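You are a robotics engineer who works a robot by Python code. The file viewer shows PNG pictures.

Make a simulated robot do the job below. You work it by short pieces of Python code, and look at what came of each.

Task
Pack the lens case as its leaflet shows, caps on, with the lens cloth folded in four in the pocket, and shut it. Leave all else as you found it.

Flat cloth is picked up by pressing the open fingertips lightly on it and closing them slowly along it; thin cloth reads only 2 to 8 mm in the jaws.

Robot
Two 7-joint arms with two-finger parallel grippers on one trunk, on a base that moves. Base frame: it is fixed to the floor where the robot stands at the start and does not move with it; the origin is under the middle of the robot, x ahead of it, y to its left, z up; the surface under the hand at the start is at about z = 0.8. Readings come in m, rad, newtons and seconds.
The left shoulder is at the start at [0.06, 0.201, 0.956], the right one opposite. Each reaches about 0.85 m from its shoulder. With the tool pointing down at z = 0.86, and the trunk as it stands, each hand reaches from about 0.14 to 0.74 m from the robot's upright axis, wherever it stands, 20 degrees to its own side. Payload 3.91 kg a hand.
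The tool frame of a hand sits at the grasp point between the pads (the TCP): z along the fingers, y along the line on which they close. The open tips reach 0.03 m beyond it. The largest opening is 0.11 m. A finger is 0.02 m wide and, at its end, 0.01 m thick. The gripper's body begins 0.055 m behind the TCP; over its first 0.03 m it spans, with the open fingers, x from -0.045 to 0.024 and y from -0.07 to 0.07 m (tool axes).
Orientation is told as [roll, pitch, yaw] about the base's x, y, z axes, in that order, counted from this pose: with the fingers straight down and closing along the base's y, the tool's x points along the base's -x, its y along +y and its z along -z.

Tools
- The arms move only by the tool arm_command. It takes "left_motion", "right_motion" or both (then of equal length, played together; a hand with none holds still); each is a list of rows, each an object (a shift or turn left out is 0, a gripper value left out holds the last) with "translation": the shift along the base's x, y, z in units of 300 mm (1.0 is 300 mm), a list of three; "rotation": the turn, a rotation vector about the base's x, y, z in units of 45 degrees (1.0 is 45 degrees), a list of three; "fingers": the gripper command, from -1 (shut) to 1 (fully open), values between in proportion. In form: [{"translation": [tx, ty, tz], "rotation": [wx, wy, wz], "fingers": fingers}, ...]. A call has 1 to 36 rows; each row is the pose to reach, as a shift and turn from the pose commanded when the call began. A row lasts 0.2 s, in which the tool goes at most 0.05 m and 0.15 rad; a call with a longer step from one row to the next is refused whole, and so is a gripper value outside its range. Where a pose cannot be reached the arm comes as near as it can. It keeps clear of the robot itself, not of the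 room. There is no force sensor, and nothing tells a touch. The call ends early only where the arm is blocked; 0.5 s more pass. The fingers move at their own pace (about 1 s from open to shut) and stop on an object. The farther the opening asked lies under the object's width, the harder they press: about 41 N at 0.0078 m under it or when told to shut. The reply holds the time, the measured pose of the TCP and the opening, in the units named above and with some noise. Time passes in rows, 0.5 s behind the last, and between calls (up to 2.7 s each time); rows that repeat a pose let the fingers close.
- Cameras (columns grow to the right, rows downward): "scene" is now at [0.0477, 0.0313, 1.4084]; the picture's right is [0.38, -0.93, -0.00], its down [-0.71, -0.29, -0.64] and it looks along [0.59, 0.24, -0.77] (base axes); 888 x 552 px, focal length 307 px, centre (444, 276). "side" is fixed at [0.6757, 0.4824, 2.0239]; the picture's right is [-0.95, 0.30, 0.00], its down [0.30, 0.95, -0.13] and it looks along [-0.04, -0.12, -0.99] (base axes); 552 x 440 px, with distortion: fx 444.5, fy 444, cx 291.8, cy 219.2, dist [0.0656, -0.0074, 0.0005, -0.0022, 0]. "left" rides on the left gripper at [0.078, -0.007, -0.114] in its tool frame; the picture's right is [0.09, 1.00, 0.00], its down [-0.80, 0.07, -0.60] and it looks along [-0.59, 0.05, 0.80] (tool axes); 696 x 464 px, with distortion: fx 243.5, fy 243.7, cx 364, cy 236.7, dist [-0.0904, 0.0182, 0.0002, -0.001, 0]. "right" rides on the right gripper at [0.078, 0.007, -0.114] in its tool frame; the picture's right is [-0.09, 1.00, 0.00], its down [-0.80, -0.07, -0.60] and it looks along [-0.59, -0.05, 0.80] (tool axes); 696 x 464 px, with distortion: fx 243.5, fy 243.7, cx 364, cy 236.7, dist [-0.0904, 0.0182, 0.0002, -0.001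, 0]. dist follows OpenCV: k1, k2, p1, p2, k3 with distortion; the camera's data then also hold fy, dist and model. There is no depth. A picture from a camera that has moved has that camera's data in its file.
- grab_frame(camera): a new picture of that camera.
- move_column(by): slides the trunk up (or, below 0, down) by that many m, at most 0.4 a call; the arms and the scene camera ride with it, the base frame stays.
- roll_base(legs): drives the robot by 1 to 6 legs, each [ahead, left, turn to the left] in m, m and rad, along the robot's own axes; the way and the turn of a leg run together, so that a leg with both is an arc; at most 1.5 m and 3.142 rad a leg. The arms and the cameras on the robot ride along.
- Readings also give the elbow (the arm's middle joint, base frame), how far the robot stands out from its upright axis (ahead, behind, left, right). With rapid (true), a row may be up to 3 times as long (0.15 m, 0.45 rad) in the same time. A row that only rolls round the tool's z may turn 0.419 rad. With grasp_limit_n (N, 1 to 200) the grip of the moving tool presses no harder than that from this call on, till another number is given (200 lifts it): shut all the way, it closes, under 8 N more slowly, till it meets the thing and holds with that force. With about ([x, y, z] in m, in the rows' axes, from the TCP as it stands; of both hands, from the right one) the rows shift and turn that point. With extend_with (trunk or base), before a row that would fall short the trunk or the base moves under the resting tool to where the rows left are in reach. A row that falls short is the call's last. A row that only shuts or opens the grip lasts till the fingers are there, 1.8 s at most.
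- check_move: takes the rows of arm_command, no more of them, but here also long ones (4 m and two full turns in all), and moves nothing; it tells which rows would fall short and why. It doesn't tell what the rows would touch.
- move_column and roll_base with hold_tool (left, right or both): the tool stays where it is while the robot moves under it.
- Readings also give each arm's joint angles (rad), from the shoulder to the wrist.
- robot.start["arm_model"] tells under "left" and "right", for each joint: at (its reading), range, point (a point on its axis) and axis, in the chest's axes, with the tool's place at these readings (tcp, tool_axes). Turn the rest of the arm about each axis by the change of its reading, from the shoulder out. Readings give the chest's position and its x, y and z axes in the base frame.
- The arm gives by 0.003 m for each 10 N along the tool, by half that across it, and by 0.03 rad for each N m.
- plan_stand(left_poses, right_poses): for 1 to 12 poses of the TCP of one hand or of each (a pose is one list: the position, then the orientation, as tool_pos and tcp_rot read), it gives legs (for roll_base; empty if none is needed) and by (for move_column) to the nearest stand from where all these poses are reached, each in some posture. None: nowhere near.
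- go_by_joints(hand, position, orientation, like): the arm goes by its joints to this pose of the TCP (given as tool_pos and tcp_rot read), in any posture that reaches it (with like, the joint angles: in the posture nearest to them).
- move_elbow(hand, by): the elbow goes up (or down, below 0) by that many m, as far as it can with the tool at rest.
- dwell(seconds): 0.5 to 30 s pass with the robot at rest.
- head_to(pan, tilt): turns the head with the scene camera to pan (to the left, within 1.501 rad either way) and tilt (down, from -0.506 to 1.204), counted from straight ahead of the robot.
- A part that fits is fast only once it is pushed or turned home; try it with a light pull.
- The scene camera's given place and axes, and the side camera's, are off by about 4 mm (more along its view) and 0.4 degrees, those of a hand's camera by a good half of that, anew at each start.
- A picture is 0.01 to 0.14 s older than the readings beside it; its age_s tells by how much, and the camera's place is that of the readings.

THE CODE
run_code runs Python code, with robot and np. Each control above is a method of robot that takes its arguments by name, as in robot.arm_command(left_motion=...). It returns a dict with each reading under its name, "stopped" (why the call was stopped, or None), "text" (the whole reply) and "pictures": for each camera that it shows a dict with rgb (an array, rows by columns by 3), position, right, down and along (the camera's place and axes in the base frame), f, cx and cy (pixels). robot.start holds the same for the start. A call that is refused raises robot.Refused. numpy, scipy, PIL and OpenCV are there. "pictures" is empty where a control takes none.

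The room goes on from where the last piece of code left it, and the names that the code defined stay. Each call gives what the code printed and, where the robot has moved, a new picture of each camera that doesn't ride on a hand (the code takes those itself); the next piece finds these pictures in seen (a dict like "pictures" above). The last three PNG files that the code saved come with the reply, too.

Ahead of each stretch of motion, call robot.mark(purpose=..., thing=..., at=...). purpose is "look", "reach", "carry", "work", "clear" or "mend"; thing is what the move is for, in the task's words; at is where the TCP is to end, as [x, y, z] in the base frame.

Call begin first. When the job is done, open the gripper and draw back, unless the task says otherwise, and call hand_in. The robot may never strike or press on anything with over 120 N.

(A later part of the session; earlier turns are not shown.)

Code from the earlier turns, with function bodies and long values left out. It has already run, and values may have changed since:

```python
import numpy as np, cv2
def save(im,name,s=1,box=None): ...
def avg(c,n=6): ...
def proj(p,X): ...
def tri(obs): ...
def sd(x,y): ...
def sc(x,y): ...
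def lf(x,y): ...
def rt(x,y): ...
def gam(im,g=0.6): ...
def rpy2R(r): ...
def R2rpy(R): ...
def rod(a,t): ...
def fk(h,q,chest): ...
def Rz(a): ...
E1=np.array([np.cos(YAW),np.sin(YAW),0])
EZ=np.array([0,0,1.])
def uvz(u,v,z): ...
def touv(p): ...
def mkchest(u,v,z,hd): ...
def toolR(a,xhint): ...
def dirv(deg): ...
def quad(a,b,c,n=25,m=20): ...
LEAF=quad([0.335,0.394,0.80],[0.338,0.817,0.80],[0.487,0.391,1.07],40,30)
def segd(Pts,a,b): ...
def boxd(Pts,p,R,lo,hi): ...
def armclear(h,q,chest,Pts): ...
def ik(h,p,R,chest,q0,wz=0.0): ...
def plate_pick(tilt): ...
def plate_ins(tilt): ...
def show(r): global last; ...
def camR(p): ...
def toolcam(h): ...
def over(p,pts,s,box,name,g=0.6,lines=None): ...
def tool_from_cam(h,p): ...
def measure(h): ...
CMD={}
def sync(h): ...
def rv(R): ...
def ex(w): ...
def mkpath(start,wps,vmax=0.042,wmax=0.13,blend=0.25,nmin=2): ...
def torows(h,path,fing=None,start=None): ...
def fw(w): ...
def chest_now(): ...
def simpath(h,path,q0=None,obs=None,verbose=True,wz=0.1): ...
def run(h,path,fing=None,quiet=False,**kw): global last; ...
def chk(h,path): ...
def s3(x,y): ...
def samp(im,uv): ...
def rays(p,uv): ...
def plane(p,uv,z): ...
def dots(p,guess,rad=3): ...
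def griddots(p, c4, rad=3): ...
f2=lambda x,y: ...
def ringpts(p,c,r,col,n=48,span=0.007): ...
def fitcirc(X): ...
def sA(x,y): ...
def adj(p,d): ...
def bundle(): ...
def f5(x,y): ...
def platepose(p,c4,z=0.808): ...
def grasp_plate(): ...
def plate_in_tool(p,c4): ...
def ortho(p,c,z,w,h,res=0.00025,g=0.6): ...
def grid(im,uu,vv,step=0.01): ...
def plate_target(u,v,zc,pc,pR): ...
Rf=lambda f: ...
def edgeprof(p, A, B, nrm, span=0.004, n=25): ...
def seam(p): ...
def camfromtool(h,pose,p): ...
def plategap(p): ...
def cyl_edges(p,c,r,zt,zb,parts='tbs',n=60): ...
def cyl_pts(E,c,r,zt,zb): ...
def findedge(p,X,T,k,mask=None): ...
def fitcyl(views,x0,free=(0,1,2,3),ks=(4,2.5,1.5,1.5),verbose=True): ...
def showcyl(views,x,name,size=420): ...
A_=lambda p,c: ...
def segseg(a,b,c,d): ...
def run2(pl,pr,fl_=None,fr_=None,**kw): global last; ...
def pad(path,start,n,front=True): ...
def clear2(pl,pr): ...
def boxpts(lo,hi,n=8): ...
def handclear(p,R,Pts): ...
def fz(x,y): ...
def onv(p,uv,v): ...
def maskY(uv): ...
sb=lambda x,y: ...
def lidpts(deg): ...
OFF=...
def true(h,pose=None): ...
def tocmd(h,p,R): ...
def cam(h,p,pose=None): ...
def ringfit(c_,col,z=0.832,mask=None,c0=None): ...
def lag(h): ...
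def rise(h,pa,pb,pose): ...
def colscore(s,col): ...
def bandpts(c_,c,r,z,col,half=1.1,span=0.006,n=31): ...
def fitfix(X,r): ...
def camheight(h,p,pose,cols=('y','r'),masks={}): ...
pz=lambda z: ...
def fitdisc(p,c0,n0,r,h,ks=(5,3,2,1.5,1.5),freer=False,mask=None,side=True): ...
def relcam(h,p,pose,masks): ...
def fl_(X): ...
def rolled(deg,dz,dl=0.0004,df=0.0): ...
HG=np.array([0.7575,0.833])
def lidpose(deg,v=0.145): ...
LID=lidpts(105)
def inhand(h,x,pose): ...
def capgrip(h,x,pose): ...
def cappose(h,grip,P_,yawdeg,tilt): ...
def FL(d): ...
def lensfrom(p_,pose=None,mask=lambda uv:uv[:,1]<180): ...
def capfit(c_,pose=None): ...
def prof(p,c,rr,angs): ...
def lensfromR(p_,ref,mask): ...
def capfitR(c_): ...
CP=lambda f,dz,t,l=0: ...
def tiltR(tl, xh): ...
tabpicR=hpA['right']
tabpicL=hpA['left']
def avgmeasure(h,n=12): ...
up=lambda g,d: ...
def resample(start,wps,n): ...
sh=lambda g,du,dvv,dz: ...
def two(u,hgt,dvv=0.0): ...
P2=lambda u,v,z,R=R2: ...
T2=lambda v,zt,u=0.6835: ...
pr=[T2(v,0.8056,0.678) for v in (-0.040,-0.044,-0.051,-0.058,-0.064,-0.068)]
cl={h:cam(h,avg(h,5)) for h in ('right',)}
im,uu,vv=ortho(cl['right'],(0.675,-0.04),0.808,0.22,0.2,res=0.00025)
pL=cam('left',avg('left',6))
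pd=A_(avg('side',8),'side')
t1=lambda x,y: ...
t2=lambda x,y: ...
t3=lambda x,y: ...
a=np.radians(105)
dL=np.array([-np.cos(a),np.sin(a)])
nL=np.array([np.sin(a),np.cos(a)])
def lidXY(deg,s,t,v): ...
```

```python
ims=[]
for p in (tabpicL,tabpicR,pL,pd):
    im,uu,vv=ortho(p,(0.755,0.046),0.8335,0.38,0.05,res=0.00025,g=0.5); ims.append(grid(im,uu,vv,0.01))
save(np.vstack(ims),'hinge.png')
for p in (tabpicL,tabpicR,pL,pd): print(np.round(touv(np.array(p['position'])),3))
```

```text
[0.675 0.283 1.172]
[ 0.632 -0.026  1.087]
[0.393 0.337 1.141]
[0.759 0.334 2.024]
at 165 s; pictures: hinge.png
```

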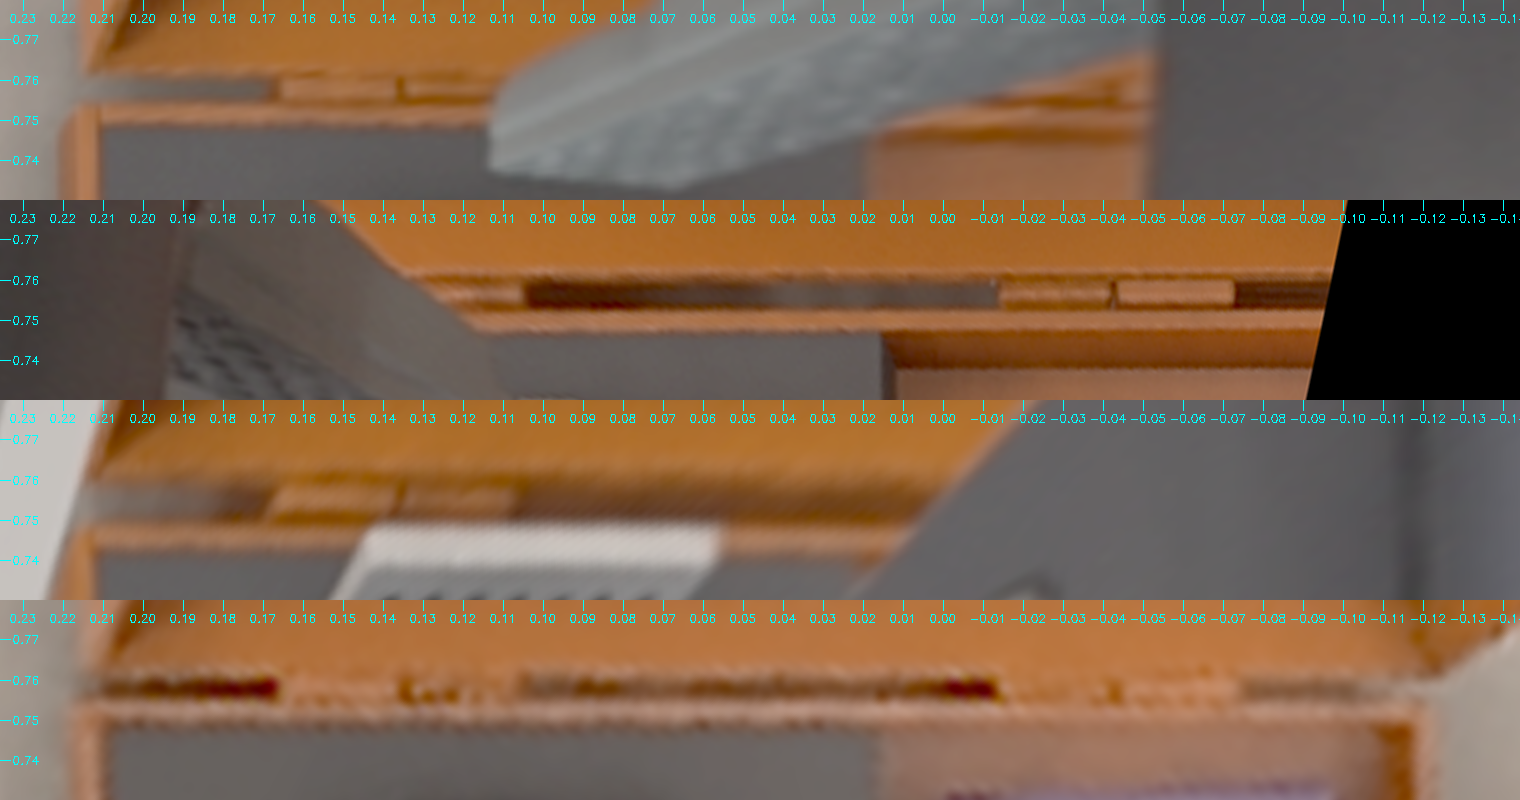

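```python
HG=np.array([0.7575,0.8305])
def tabpose(deg,back=0.0,v=0.046):
    P=lidXY(deg,0.1743,0.0165,v); tau=np.radians(12+(105-deg)*40/105)
    ax=np.sin(tau)*E1-np.cos(tau)*EZ
    return P-(0.025+back)*ax,toolR(ax,-E1)
TP=lambda deg,back=0.0: tocmd('right',*tabpose(deg,back))
p0=CMD['right']
wps=[(p0[0]+[0,0,0.05],None),P2(0.70,-0.02,1.0,tiltR(6,-E1)),(tocmd('right',uvz(0.775,0.04,1.062),tabpose(105)[1])),TP(105,0.022),TP(105,0.006)]
pa=mkpath(CMD['right'],wps,vmax=0.04)+[TP(105,0.0)]
qs=simpath('right',pa,verbose=False)
for (p,R),q in zip(pa,qs):
    tip=p+0.03*R[:,2]; print(np.round(touv(tip),3),np.round(q,2),'lid %.3f'%np.linalg.norm(LID-tip,axis=1).min(),'sw %.3f'%np.linalg.norm(fk('right',q,chest_now())[2][5]-fk('right',q,chest_now())[2][1]))
degs=[103,99,93,86,78,70,62,54,46,38,30,23,17,12,8,5,2.5,1,0]
pb=[TP(d) for d in degs]
qs2=simpath('right',pb,q0=qs[-1],verbose=False)
qL=np.array(last['left_joint angles']); pl_,Rl_,Jl=fk('left',qL,chest_now()); A=[Jl[1],Jl[3],Jl[5],pl_]
for d,(p,R),q in zip(degs,pb,qs2):
    pp,RR_,J=fk('right',q,chest_now()); B=[J[1],J[3],J[5],pp]
    print(d,np.round(touv(p),3),np.round(q,2),'wrist',np.round(touv(J[5]),3),'armarm %.3f'%min(segseg(A[i],A[i+1],B[j],B[j+1]) for i in range(3) for j in range(3)))
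print(len(pa)+len(pb)); t=robot.check_move(right_motion=torows('right',pa+pb))['text']; print(t)
```

```text
[ 0.676 -0.068  0.824] [-0.12  1.12 -0.28  1.33 -0.16  0.71  0.12] lid 0.082 sw 0.511
[ 0.679 -0.063  0.863] [-0.15  1.04 -0.28  1.36 -0.16  0.76  0.13] lid 0.084 sw 0.506
[ 0.686 -0.049  0.899] [-0.21  0.98 -0.29  1.37 -0.16  0.8   0.16] lid 0.097 sw 0.505
[ 0.695 -0.033  0.935] [-0.26  0.93 -0.29  1.35 -0.16  0.84  0.18] lid 0.116 sw 0.507
[ 0.71  -0.016  0.966] [-0.31  0.91 -0.29  1.3  -0.16  0.9   0.21] lid 0.091 sw 0.518
[0.732 0.003 0.992] [-0.35  0.93 -0.29  1.2  -0.16  0.96  0.23] lid 0.067 sw 0.537
[0.759 0.024 1.014] [-0.37  0.97 -0.29  1.06 -0.16  1.03  0.25] lid 0.048 sw 0.562
[0.788 0.041 1.024] [-0.37  1.06 -0.29  0.88 -0.15  1.1   0.26] lid 0.038 sw 0.588
[0.813 0.046 1.007] [-0.33  1.17 -0.28  0.71 -0.14  1.15  0.24] lid 0.010 sw 0.610
[0.816 0.046 0.994] [-0.32  1.2  -0.28  0.69 -0.14  1.14  0.24] lid 0.003 sw 0.612
[0.818 0.046 0.988] [-0.31  1.21 -0.28  0.69 -0.14  1.13  0.24] lid 0.005 sw 0.612
103 [0.805 0.046 1.019] [-0.33  1.17 -0.28  0.76 -0.14  1.09  0.25] wrist [0.76  0.046 1.219] armarm 0.292
99 [0.793 0.046 1.022] [-0.36  1.11 -0.3   0.89 -0.15  1.    0.27] wrist [0.743 0.046 1.221] armarm 0.296
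93 [0.774 0.046 1.026] [-0.4   1.03 -0.32  1.06 -0.17  0.88  0.3 ] wrist [0.716 0.046 1.222] armarm 0.299
86 [0.752 0.046 1.027] [-0.45  0.95 -0.35  1.23 -0.19  0.75  0.34] wrist [0.684 0.046 1.221] armarm 0.295
78 [0.726 0.046 1.026] [-0.52  0.88 -0.39  1.41 -0.22  0.61  0.4 ] wrist [0.649 0.046 1.215] armarm 0.285
70 [0.701 0.046 1.021] [-0.6   0.84 -0.46  1.57 -0.25  0.46  0.46] wrist [0.613 0.046 1.206] armarm 0.271
62 [0.676 0.046 1.012] [-0.69  0.82 -0.54  1.71 -0.27  0.32  0.52] wrist [0.579 0.046 1.193] armarm 0.255
54 [0.653 0.046 1.001] [-0.79  0.84 -0.64  1.84 -0.26  0.16  0.58] wrist [0.547 0.046 1.176] armarm 0.237
46 [0.632 0.046 0.986] [-0.88  0.89 -0.72  1.96 -0.23 -0.    0.61] wrist [0.516 0.046 1.155] armarm 0.219
38 [0.613 0.046 0.969] [-0.95  0.97 -0.78  2.05 -0.16 -0.17  0.63] wrist [0.489 0.046 1.132] armarm 0.200
30 [0.597 0.046 0.949] [-1.    1.07 -0.81  2.13 -0.08 -0.33  0.64] wrist [0.464 0.046 1.105] armarm 0.180
23 [0.585 0.046 0.93 ] [-1.02  1.17 -0.8   2.18 -0.   -0.47  0.65] wrist [0.444 0.046 1.08 ] armarm 0.160
17 [0.576 0.046 0.913] [-1.03  1.26 -0.78  2.2   0.07 -0.58  0.66] wrist [0.43  0.046 1.057] armarm 0.142
12 [0.57  0.046 0.898] [-1.03  1.34 -0.76  2.21  0.14 -0.67  0.66] wrist [0.419 0.046 1.037] armarm 0.125
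8 [0.566 0.046 0.886] [-1.02  1.4  -0.73  2.21  0.2  -0.74  0.66] wrist [0.412 0.046 1.02 ] armarm 0.112
5 [0.564 0.046 0.876] [-1.02  1.44 -0.71  2.2   0.24 -0.79  0.66] wrist [0.407 0.046 1.008] armarm 0.102
2.5 [0.563 0.046 0.868] [-1.01  1.47 -0.69  2.19  0.27 -0.82  0.65] wrist [0.404 0.046 0.998] armarm 0.095
1 [0.562 0.046 0.864] [-1.    1.49 -0.68  2.19  0.3  -0.85  0.64] wrist [0.402 0.046 0.991] armarm 0.091
0 [0.562 0.046 0.86 ] [-0.99  1.5  -0.67  2.18  0.31 -0.86  0.62] wrist [0.4   0.046 0.987] armarm 0.089
30
every row is in reach
at 165 s; pictures: scene, side
```

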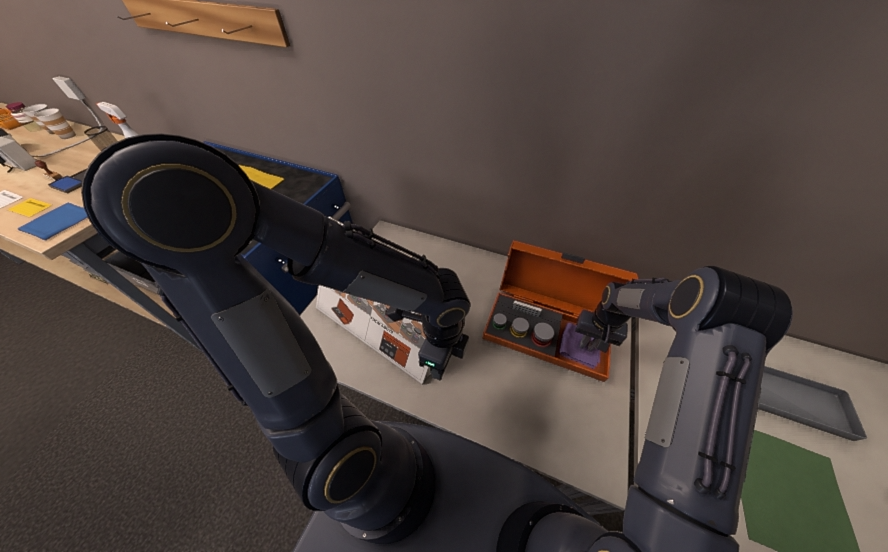

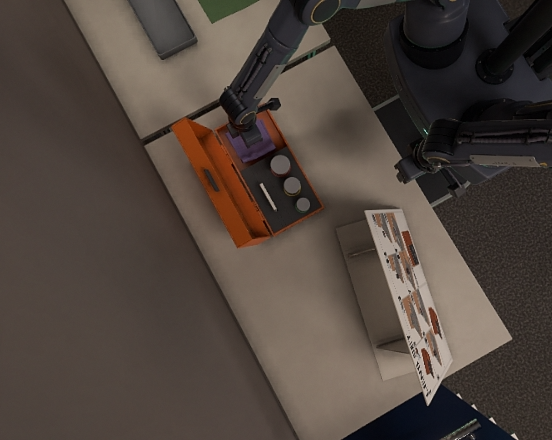

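```python
wps=[(p0[0]+[0,0,0.05],None),P2(0.695,-0.02,1.0,tiltR(6,-E1)),(tocmd('right',uvz(0.765,0.044,1.068),tabpose(105)[1])),TP(105,0.026),TP(105,0.008)]
pa=mkpath(CMD['right'],wps,vmax=0.04)
pl=resample(CMD['left'],[(uvz(0.385,0.385,1.075),None)],len(pa)-2); pl=pad(pl,CMD['left'],len(pa),False)
C,ql,qr=clear2(pl,pa); print(np.round(C,3)); print(np.round(ql[-1],2))
for p,R in pa: print(np.round(touv(p+0.03*R[:,2]),3))
pl_,Rl_,Jl=fk('left',ql[-1],chest_now()); A=[Jl[1],Jl[3],Jl[5],pl_]
for d,(p,R),q in list(zip(degs,pb,qs2))[::3]:
    pp,RR_,J=fk('right',q,chest_now()); B=[J[1],J[3],J[5],pp]
    print(d,'elbow',np.round(touv(J[3]),3),'armarm %.3f'%min(segseg(A[i],A[i+1],B[j],B[j+1]) for i in range(3) for j in range(3)),np.round(armclear('right',q,chest_now(),LEAF),3))
```

```text
[[0.307 0.176 0.069 0.35  0.312 0.065 0.353]
 [0.307 0.181 0.071 0.355 0.313 0.074 0.37 ]
 [0.307 0.187 0.075 0.362 0.298 0.073 0.384]
 [0.307 0.194 0.081 0.369 0.283 0.074 0.397]
 [0.307 0.202 0.088 0.377 0.271 0.085 0.403]
 [0.307 0.21  0.096 0.385 0.261 0.073 0.403]
 [0.307 0.218 0.103 0.394 0.255 0.055 0.402]
 [0.307 0.225 0.109 0.401 0.246 0.05  0.401]
 [0.307 0.227 0.112 0.404 0.248 0.033 0.399]
 [0.307 0.227 0.112 0.404 0.255 0.007 0.398]
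 [0.307 0.227 0.112 0.404 0.255 0.    0.398]]
[-0.05 -0.11 -0.06  2.34 -0.44  0.96 -1.34]
[ 0.676 -0.068  0.822]
[ 0.678 -0.064  0.859]
[ 0.683 -0.052  0.893]
[ 0.689 -0.037  0.927]
[ 0.7   -0.021  0.957]
[ 0.716 -0.003  0.984]
[0.738 0.016 1.007]
[0.762 0.036 1.028]
[0.791 0.045 1.025]
[0.813 0.046 1.008]
[0.816 0.046 0.996]
103 elbow [ 0.468 -0.023  1.302] armarm 0.398 [0.33  0.278 0.251]
86 elbow [ 0.42  -0.026  1.37 ] armarm 0.399 [0.384 0.255 0.225]
62 elbow [ 0.365 -0.003  1.414] armarm 0.375 [0.41  0.214 0.189]
38 elbow [0.335 0.076 1.401] armarm 0.321 [0.381 0.2   0.182]
17 elbow [0.34  0.151 1.336] armarm 0.244 [0.303 0.209 0.189]
5 elbow [0.35  0.18  1.284] armarm 0.208 [0.249 0.201 0.194]
0 elbow [0.359 0.184 1.264] armarm 0.203 [0.229 0.195 0.196]
at 165 s; pictures: none, as the robot has not moved
```

```python
pl=resample(CMD['left'],[(uvz(0.42,0.39,1.035),None)],len(pa)-2); pl=pad(pl,CMD['left'],len(pa),False)
C,ql,qr=clear2(pl,pa); print(np.round(C.min(0),3),np.round(ql[-1],2))
assert C[:,2].min()>0.05
n=len(pa)
robot.mark(purpose='reach',thing='lens case lid',at=[float(x) for x in TP(105)[0]])
r=run2(pl,pa,[fw(0.05)]*n,[fw(0.012)]*2+[fw(0.078)]*(n-2))
print('lag',np.round(lag('right')*1000,1))
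cl={h:cam(h,avg(h,5)) for h in ('left','right')}
tabpts=np.array([lidXY(105,s,t,v) for s in (0.1623,0.1795) for t in (0.0125,0.0205) for v in (0.016,0.076)])
im=gam(cl['right'],0.6).copy(); im=cv2.resize(im,None,fx=2.4,fy=2.4,interpolation=cv2.INTER_CUBIC)
for x,y in proj(cl['right'],tabpts): cv2.circle(im,(int((x+.5)*2.4),int((y+.5)*2.4)),2,(0,255,0),-1)
save(im,'zr.png')
```

```text
[0.307 0.17  0.058 0.347 0.246 0.    0.354] [ 0.04  0.09 -0.06  2.29 -0.49  0.79 -1.32]
t 167.9 stopped None
left w 0.0498 q [0.049, 0.093, -0.044, 2.297, -0.494, 0.784, -1.311] 
  cmd [0.3322 0.4671 1.035 ] meas-cmd [-1.2 -0.4  0. ] read-cmd [-0.2 -1.3 -1.6] rot [0.001 0.002 0.001]
right w 0.0782 q [-0.318, 1.185, -0.265, 0.696, -0.154, 1.143, 0.246] 
  cmd [0.7837 0.2091 1.025 ] meas-cmd [ 0.6 -0.1  0.7] read-cmd [0.9 0.3 2.9] rot [-0.005 -0.001  0.   ]
lag [-1.1 -0.4 -0.1]
at 168 s; pictures: scene, side, zr.png
```

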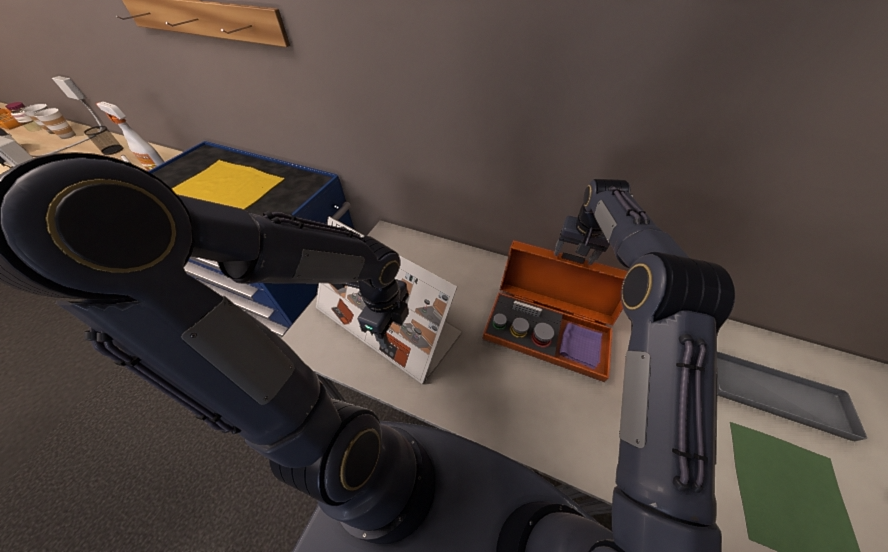

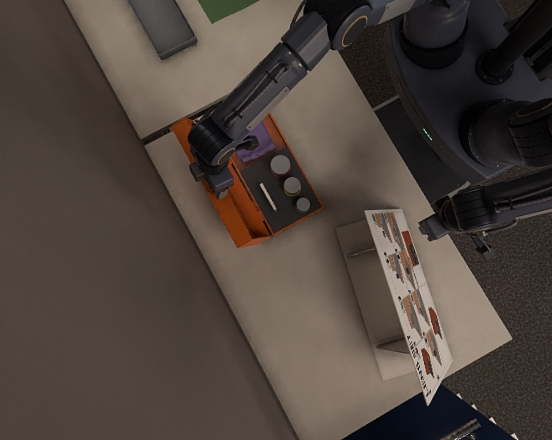

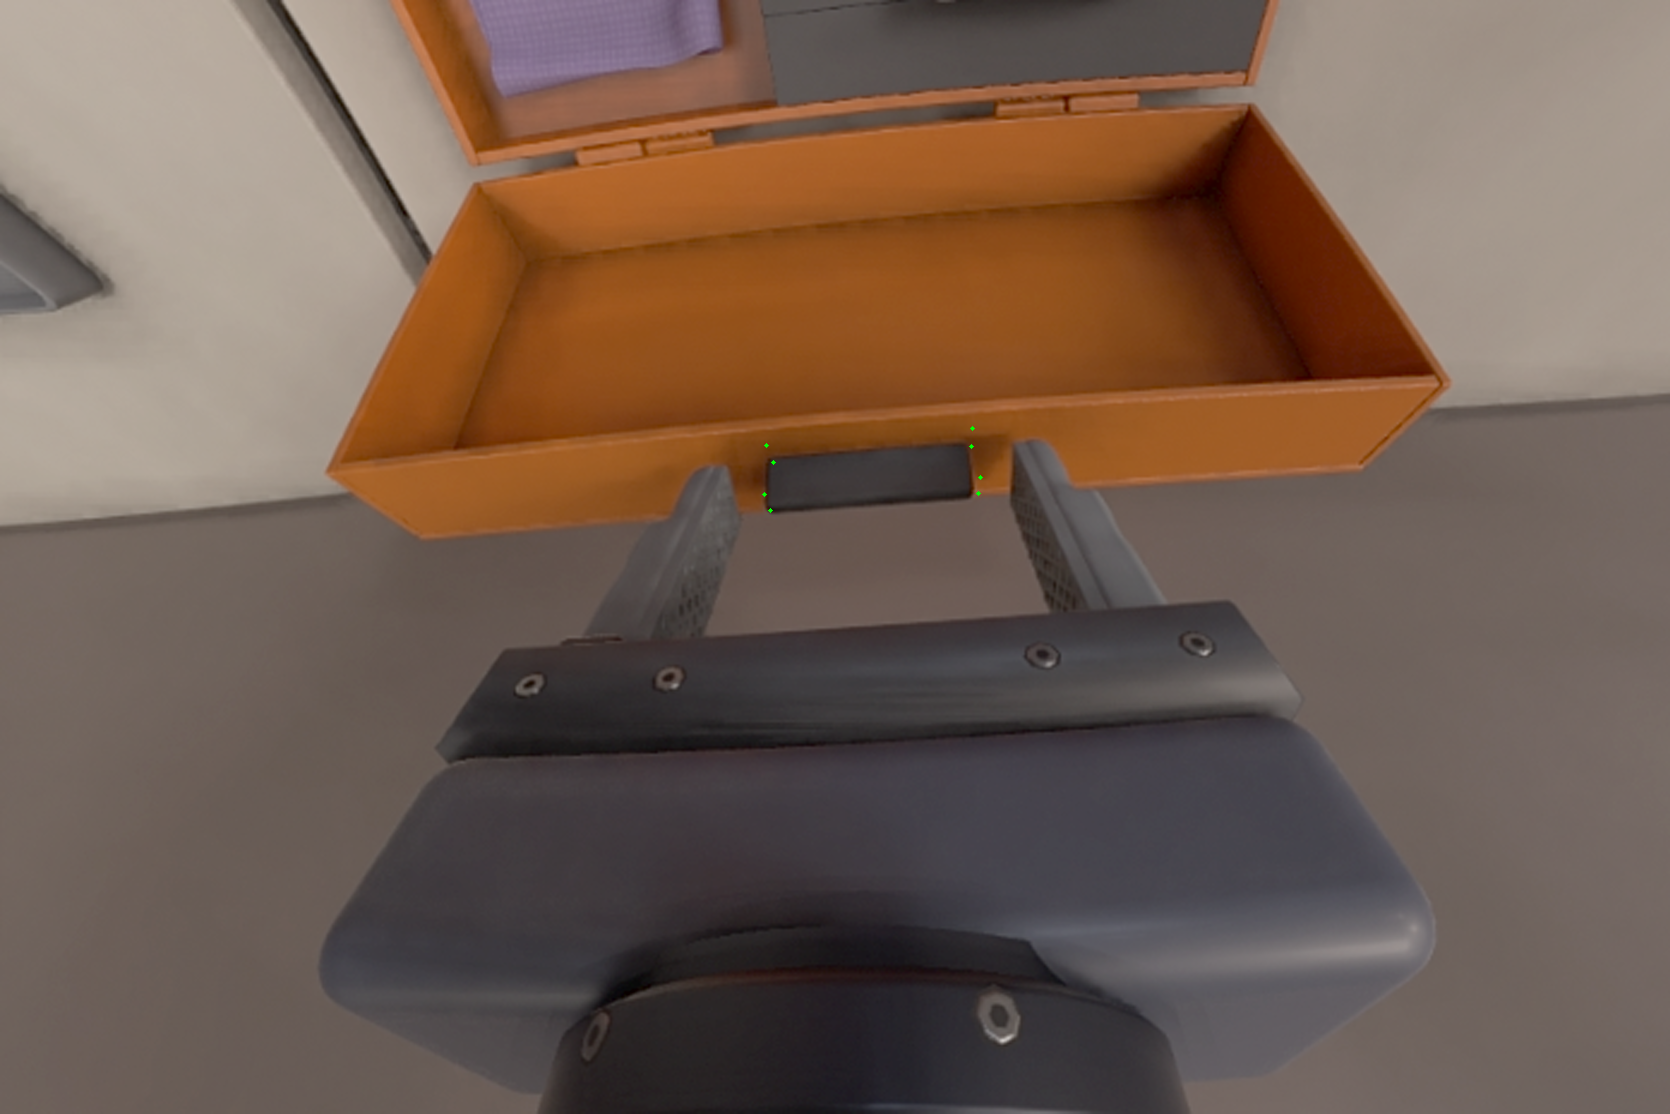

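```python
pd=A_(avg('side',10),'side'); ps=A_(avg('scene',10),'scene')
save(gam(ps,0.6),'zs.png',8,(470,270,630,390))
save(gam(cl['left'],0.6),'zl.png',2)
im,uu,vv=ortho(ps,(0.675,0.046),0.82,0.38,0.2,res=0.0003); save(grid(im,uu,vv,0.02),'ortho.png')
```

```text
at 168 s; pictures: zs.png, zl.png, ortho.png
```

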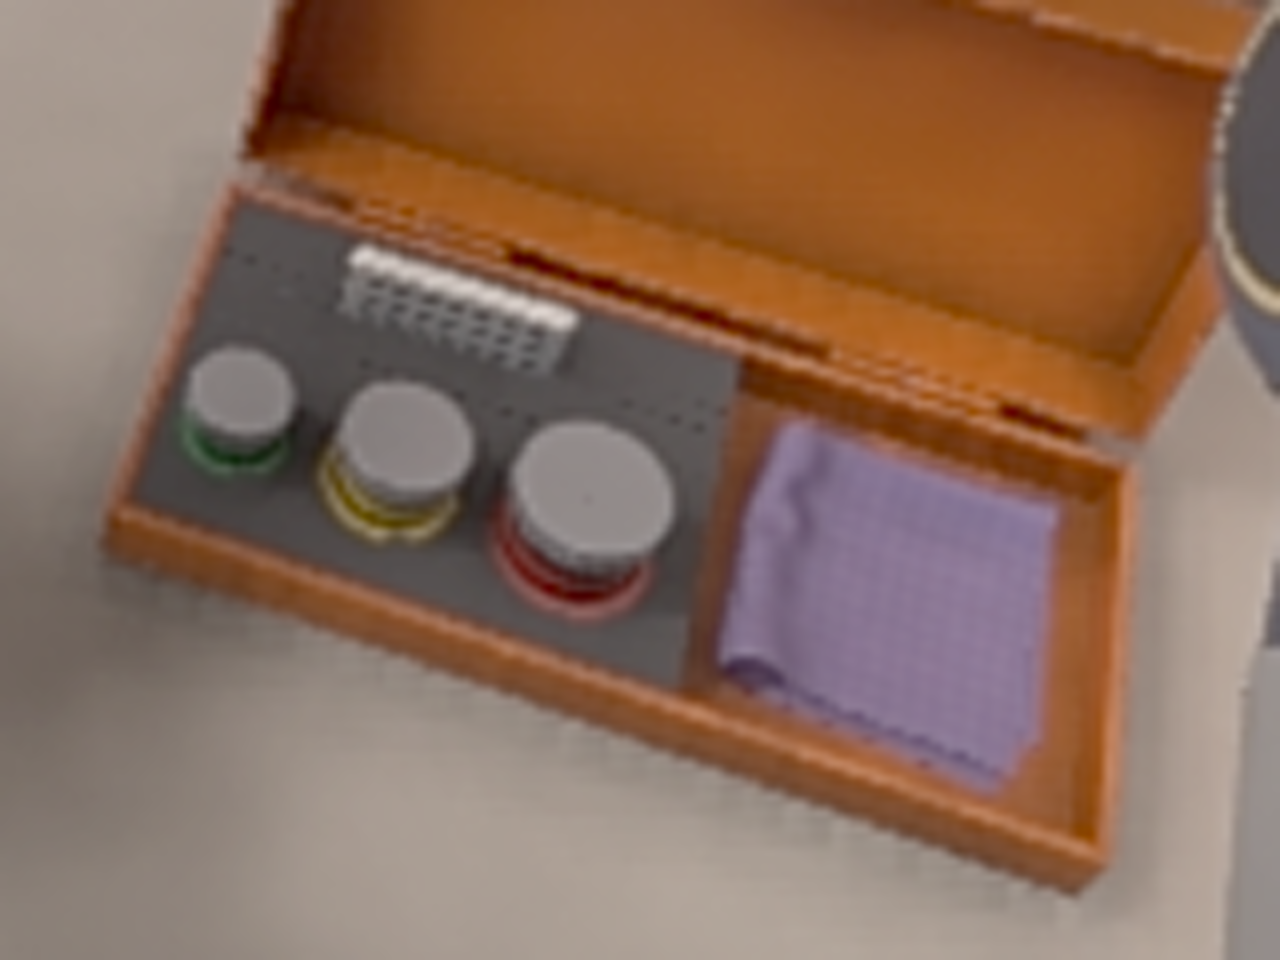

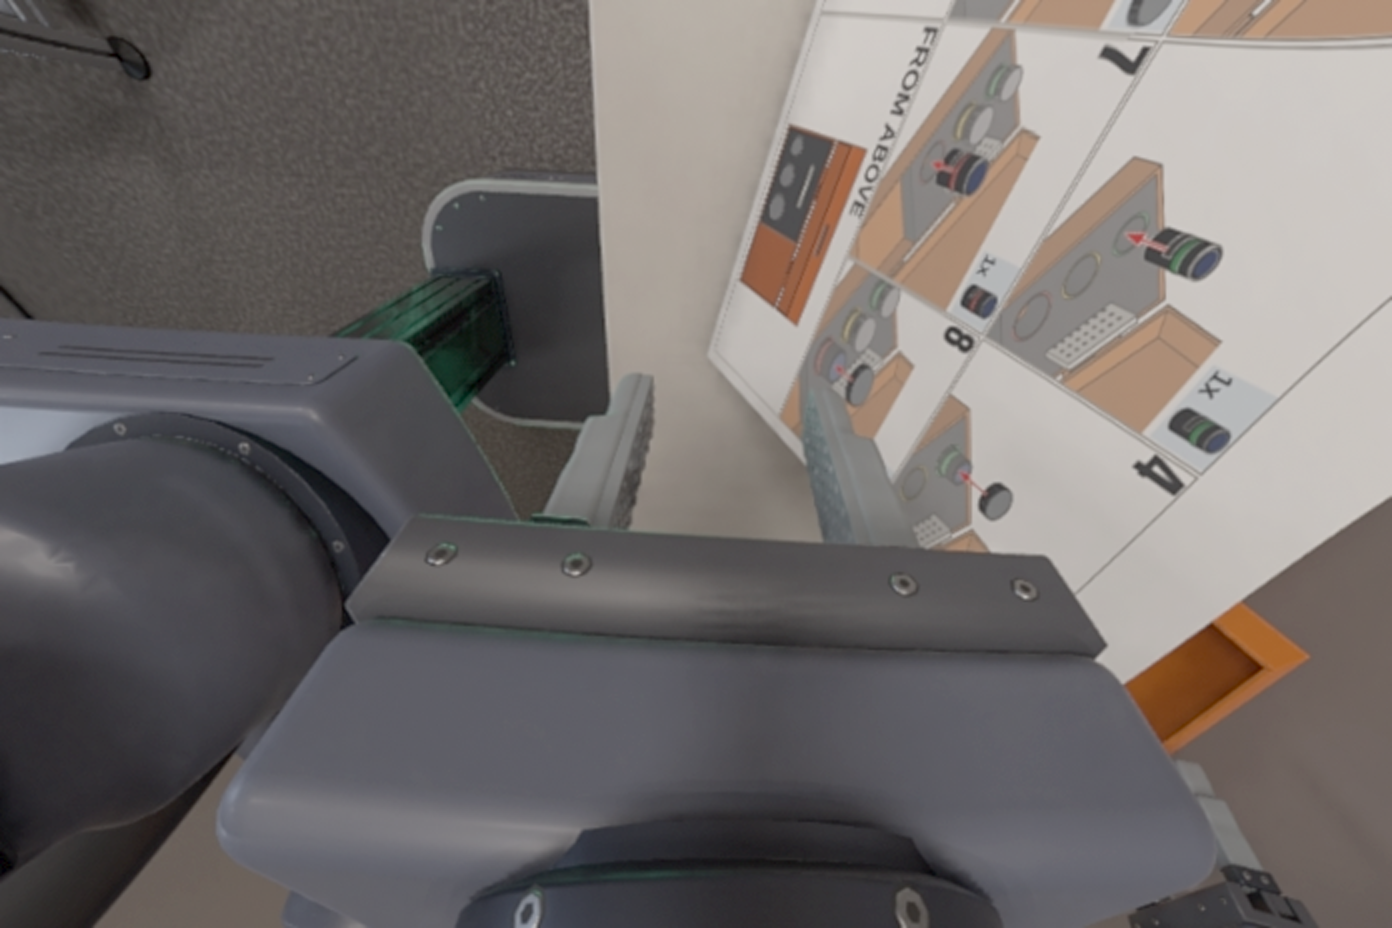

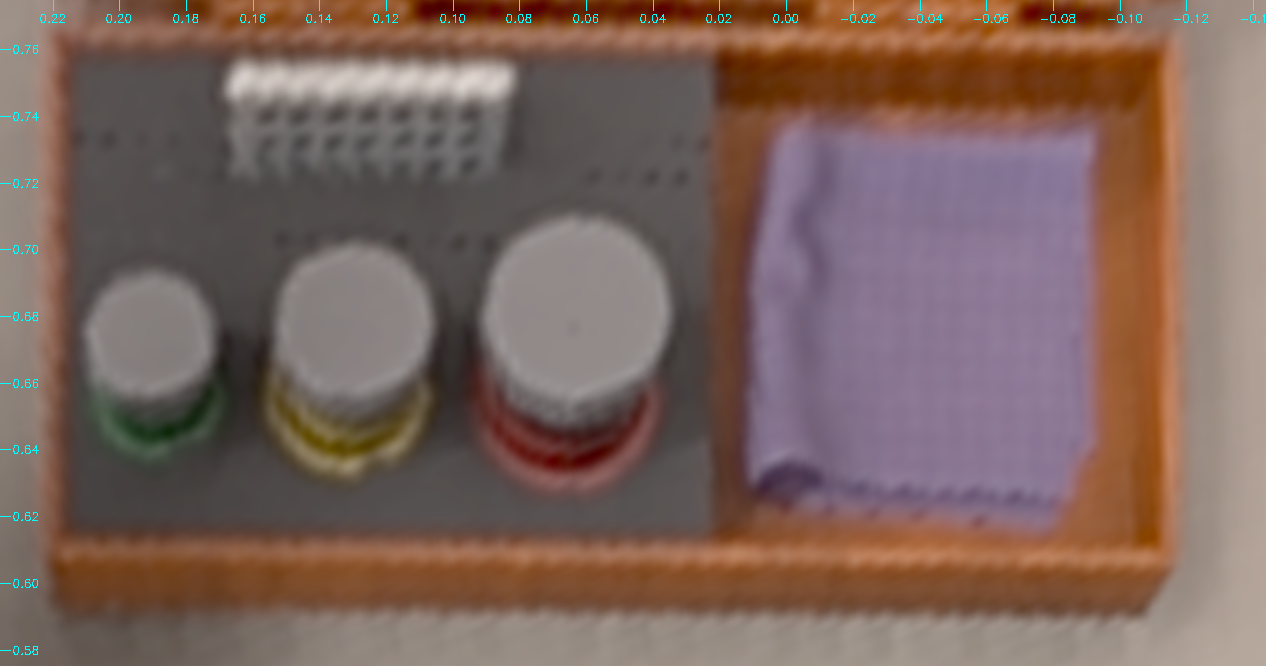

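```python
OFF['right']=(np.array([0.0012,0.0003,0.0018]),np.array([-0.002,-0.001,0.0]))
def tabpose(deg,back=0.0,v=0.0455):
    P=lidXY(deg,0.1743,0.018,v); tau=np.radians(12+(105-deg)*40/105)
    ax=np.sin(tau)*E1-np.cos(tau)*EZ
    return P-(0.025+back)*ax,toolR(ax,-E1)
pa=[TP(105,0.003),TP(105,0.0),TP(105,0.0)]
robot.mark(purpose='reach',thing='lens case lid',at=[float(x) for x in pa[-1][0]])
r=run('right',pa,[fw(0.078),fw(0.078),-1],grasp_limit_n=10)
print('lag',np.round(lag('right')*1000,1))
cl={h:cam(h,avg(h,5)) for h in ('right',)}
save(gam(cl['right'],0.6),'zr.png',5,(260,140,470,280))
```

```text
t 170.6 stopped None w 0.0597 q [-0.304, 1.21, -0.26, 0.667, -0.148, 1.147, 0.239] chest z 1.1443
  cmd [0.7874 0.2095 1.0169] meas-cmd mm [1.1 0.3 1.4] read-cmd [ 1.4 -0.6  2.1] rot [ 0.     0.004 -0.   ] leaf [0.322 0.281 0.258]
lag [ 0.  -0.4 -0. ]
at 171 s; pictures: scene, side, zr.png
```

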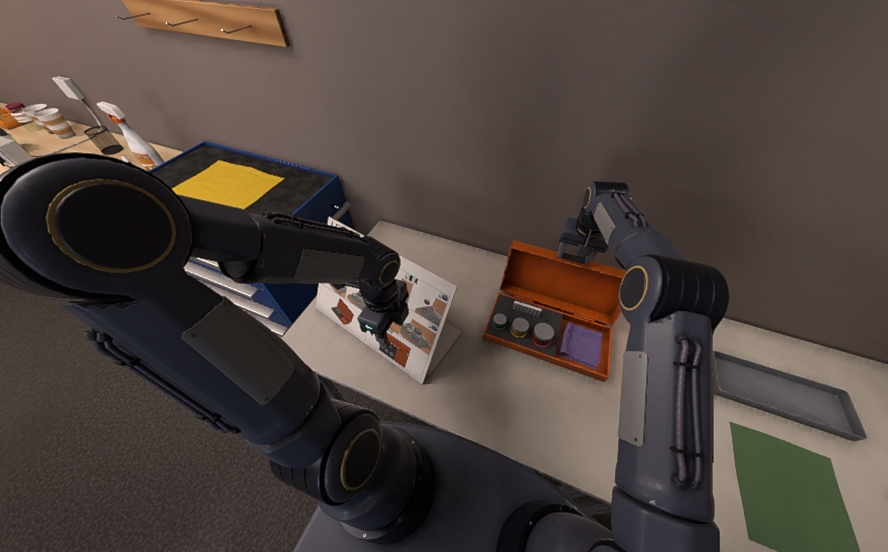

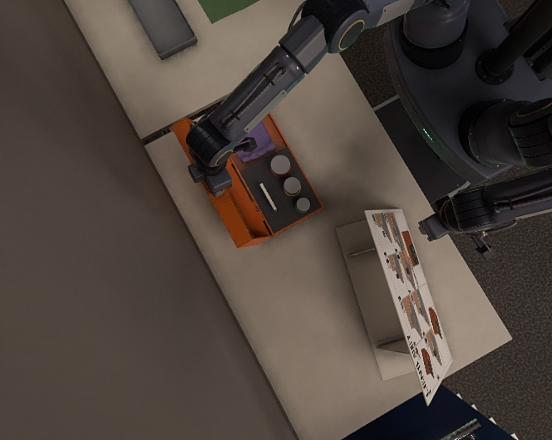

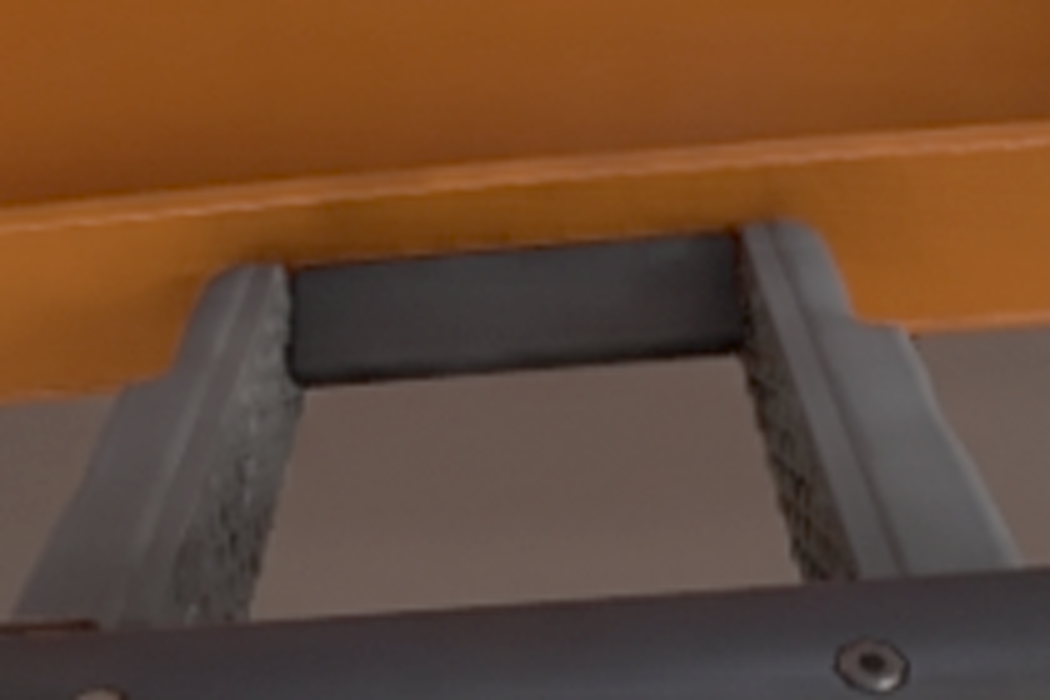

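```python
degs=[103.5,100,95,89,82,75,68,61,54,47,40,33,27,21,16,11.5,8,5,2.7,1,0]
pb=[TP(d) for d in degs]
robot.mark(purpose='work',thing='lens case lid',at=[float(x) for x in pb[-1][0]])
r=run('right',pb)
print('lag',np.round(lag('right')*1000,1), r['right_elbow'])
cl={h:cam(h,avg(h,5)) for h in ('right','left')}
save(gam(cl['right'],0.6),'zr.png',2.4)
```

```text
t 175.1 stopped None w 0.0597 q [-1.093, 1.581, -0.766, 2.187, 0.243, -0.819, 0.82] chest z 1.1451
  cmd [0.5414 0.1585 0.8621] meas-cmd mm [ 1.8 -0.4  1.6] read-cmd [2.2 1.5 2.6] rot [-0.002  0.    -0.005] leaf [0.23  0.192 0.194]
lag [0.8 0.2 0.3] [0.2801, 0.276, 1.2423]
at 175 s; pictures: scene, side, zr.png
```

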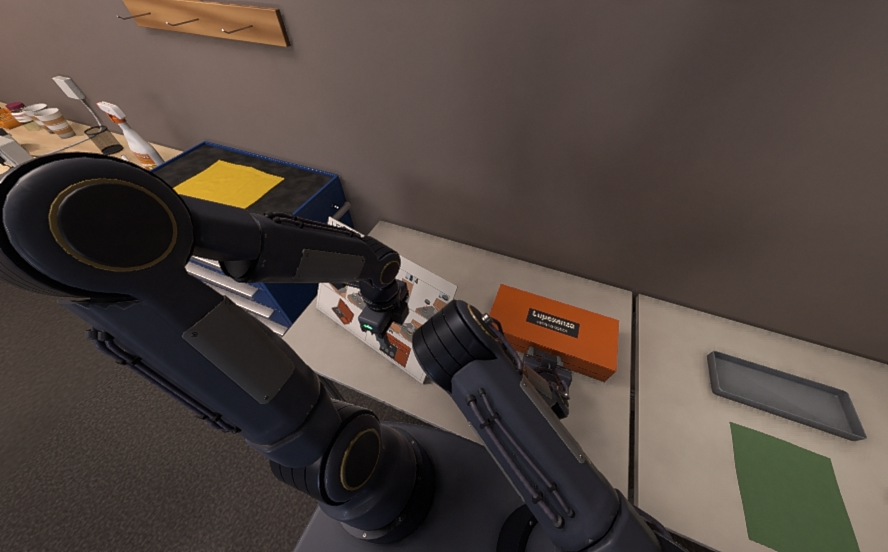

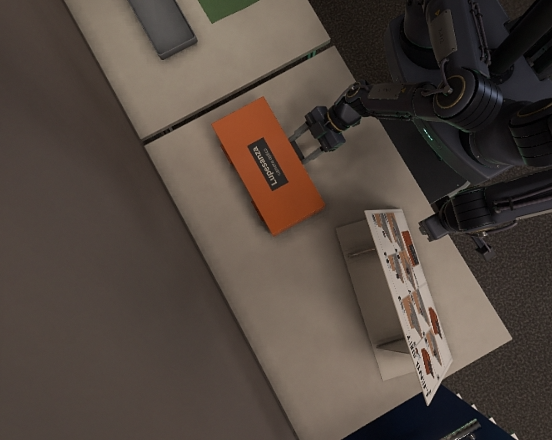

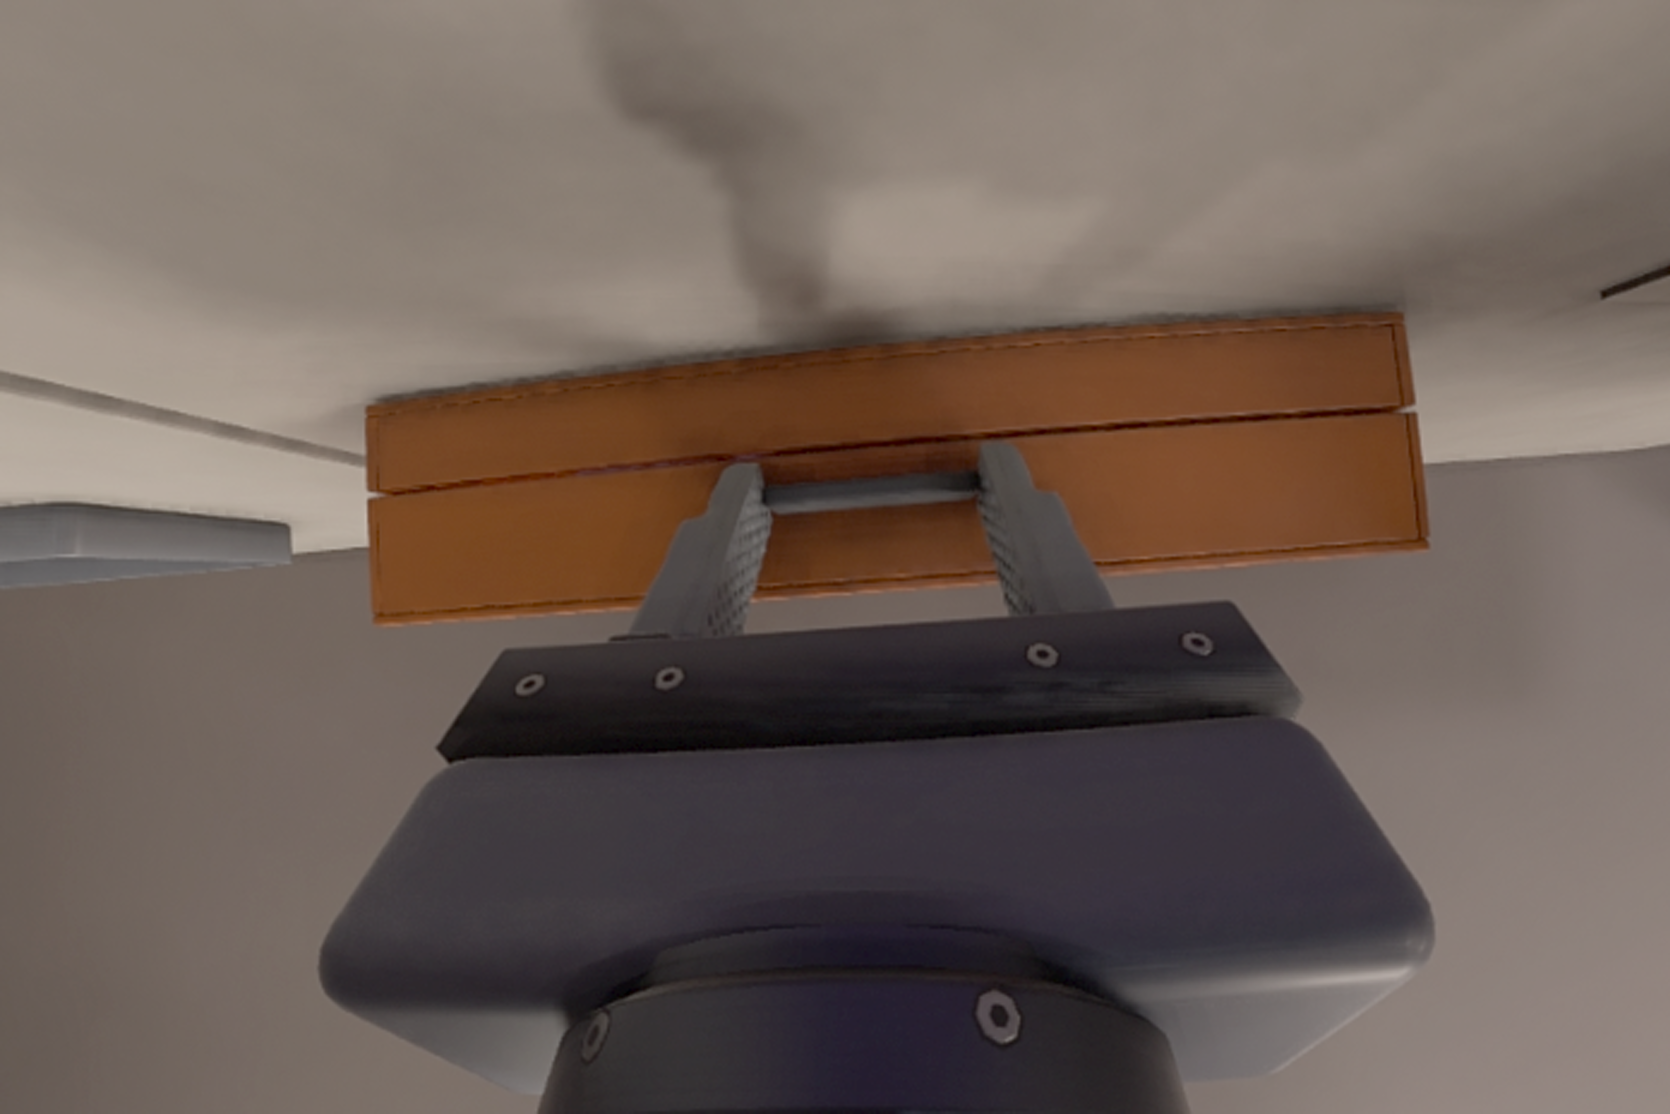

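```python
z_before=cl['right']
p0=CMD['right']
pc=[(p0[0]+[0,0,-0.002],p0[1]),(p0[0]+[0,0,-0.004],p0[1])]
robot.mark(purpose='work',thing='lens case lid',at=[float(x) for x in pc[-1][0]])
r=run('right',pc)
print('lag',np.round(lag('right')*1000,1))
cl={h:cam(h,avg(h,6)) for h in ('right',)}
a=cv2.resize(gam(z_before,0.6)[120:270,140:610],None,fx=3.5,fy=3.5,interpolation=cv2.INTER_CUBIC); b=cv2.resize(gam(cl['right'],0.6)[120:270,140:610],None,fx=3.5,fy=3.5,interpolation=cv2.INTER_CUBIC)
save(np.vstack([a,b]),'zr.png')
```

```text
t 175.8 stopped None w 0.0597 q [-1.089, 1.588, -0.763, 2.185, 0.248, -0.826, 0.82] chest z 1.1453
  cmd [0.5414 0.1585 0.8581] meas-cmd mm [ 0.5 -0.   4.5] read-cmd [2.3 0.1 5.4] rot [ 0.001 -0.003 -0.005] leaf [0.228 0.192 0.195]
lag [ 0.2 -0.3  3.1]
at 176 s; pictures: scene, side, zr.png
```

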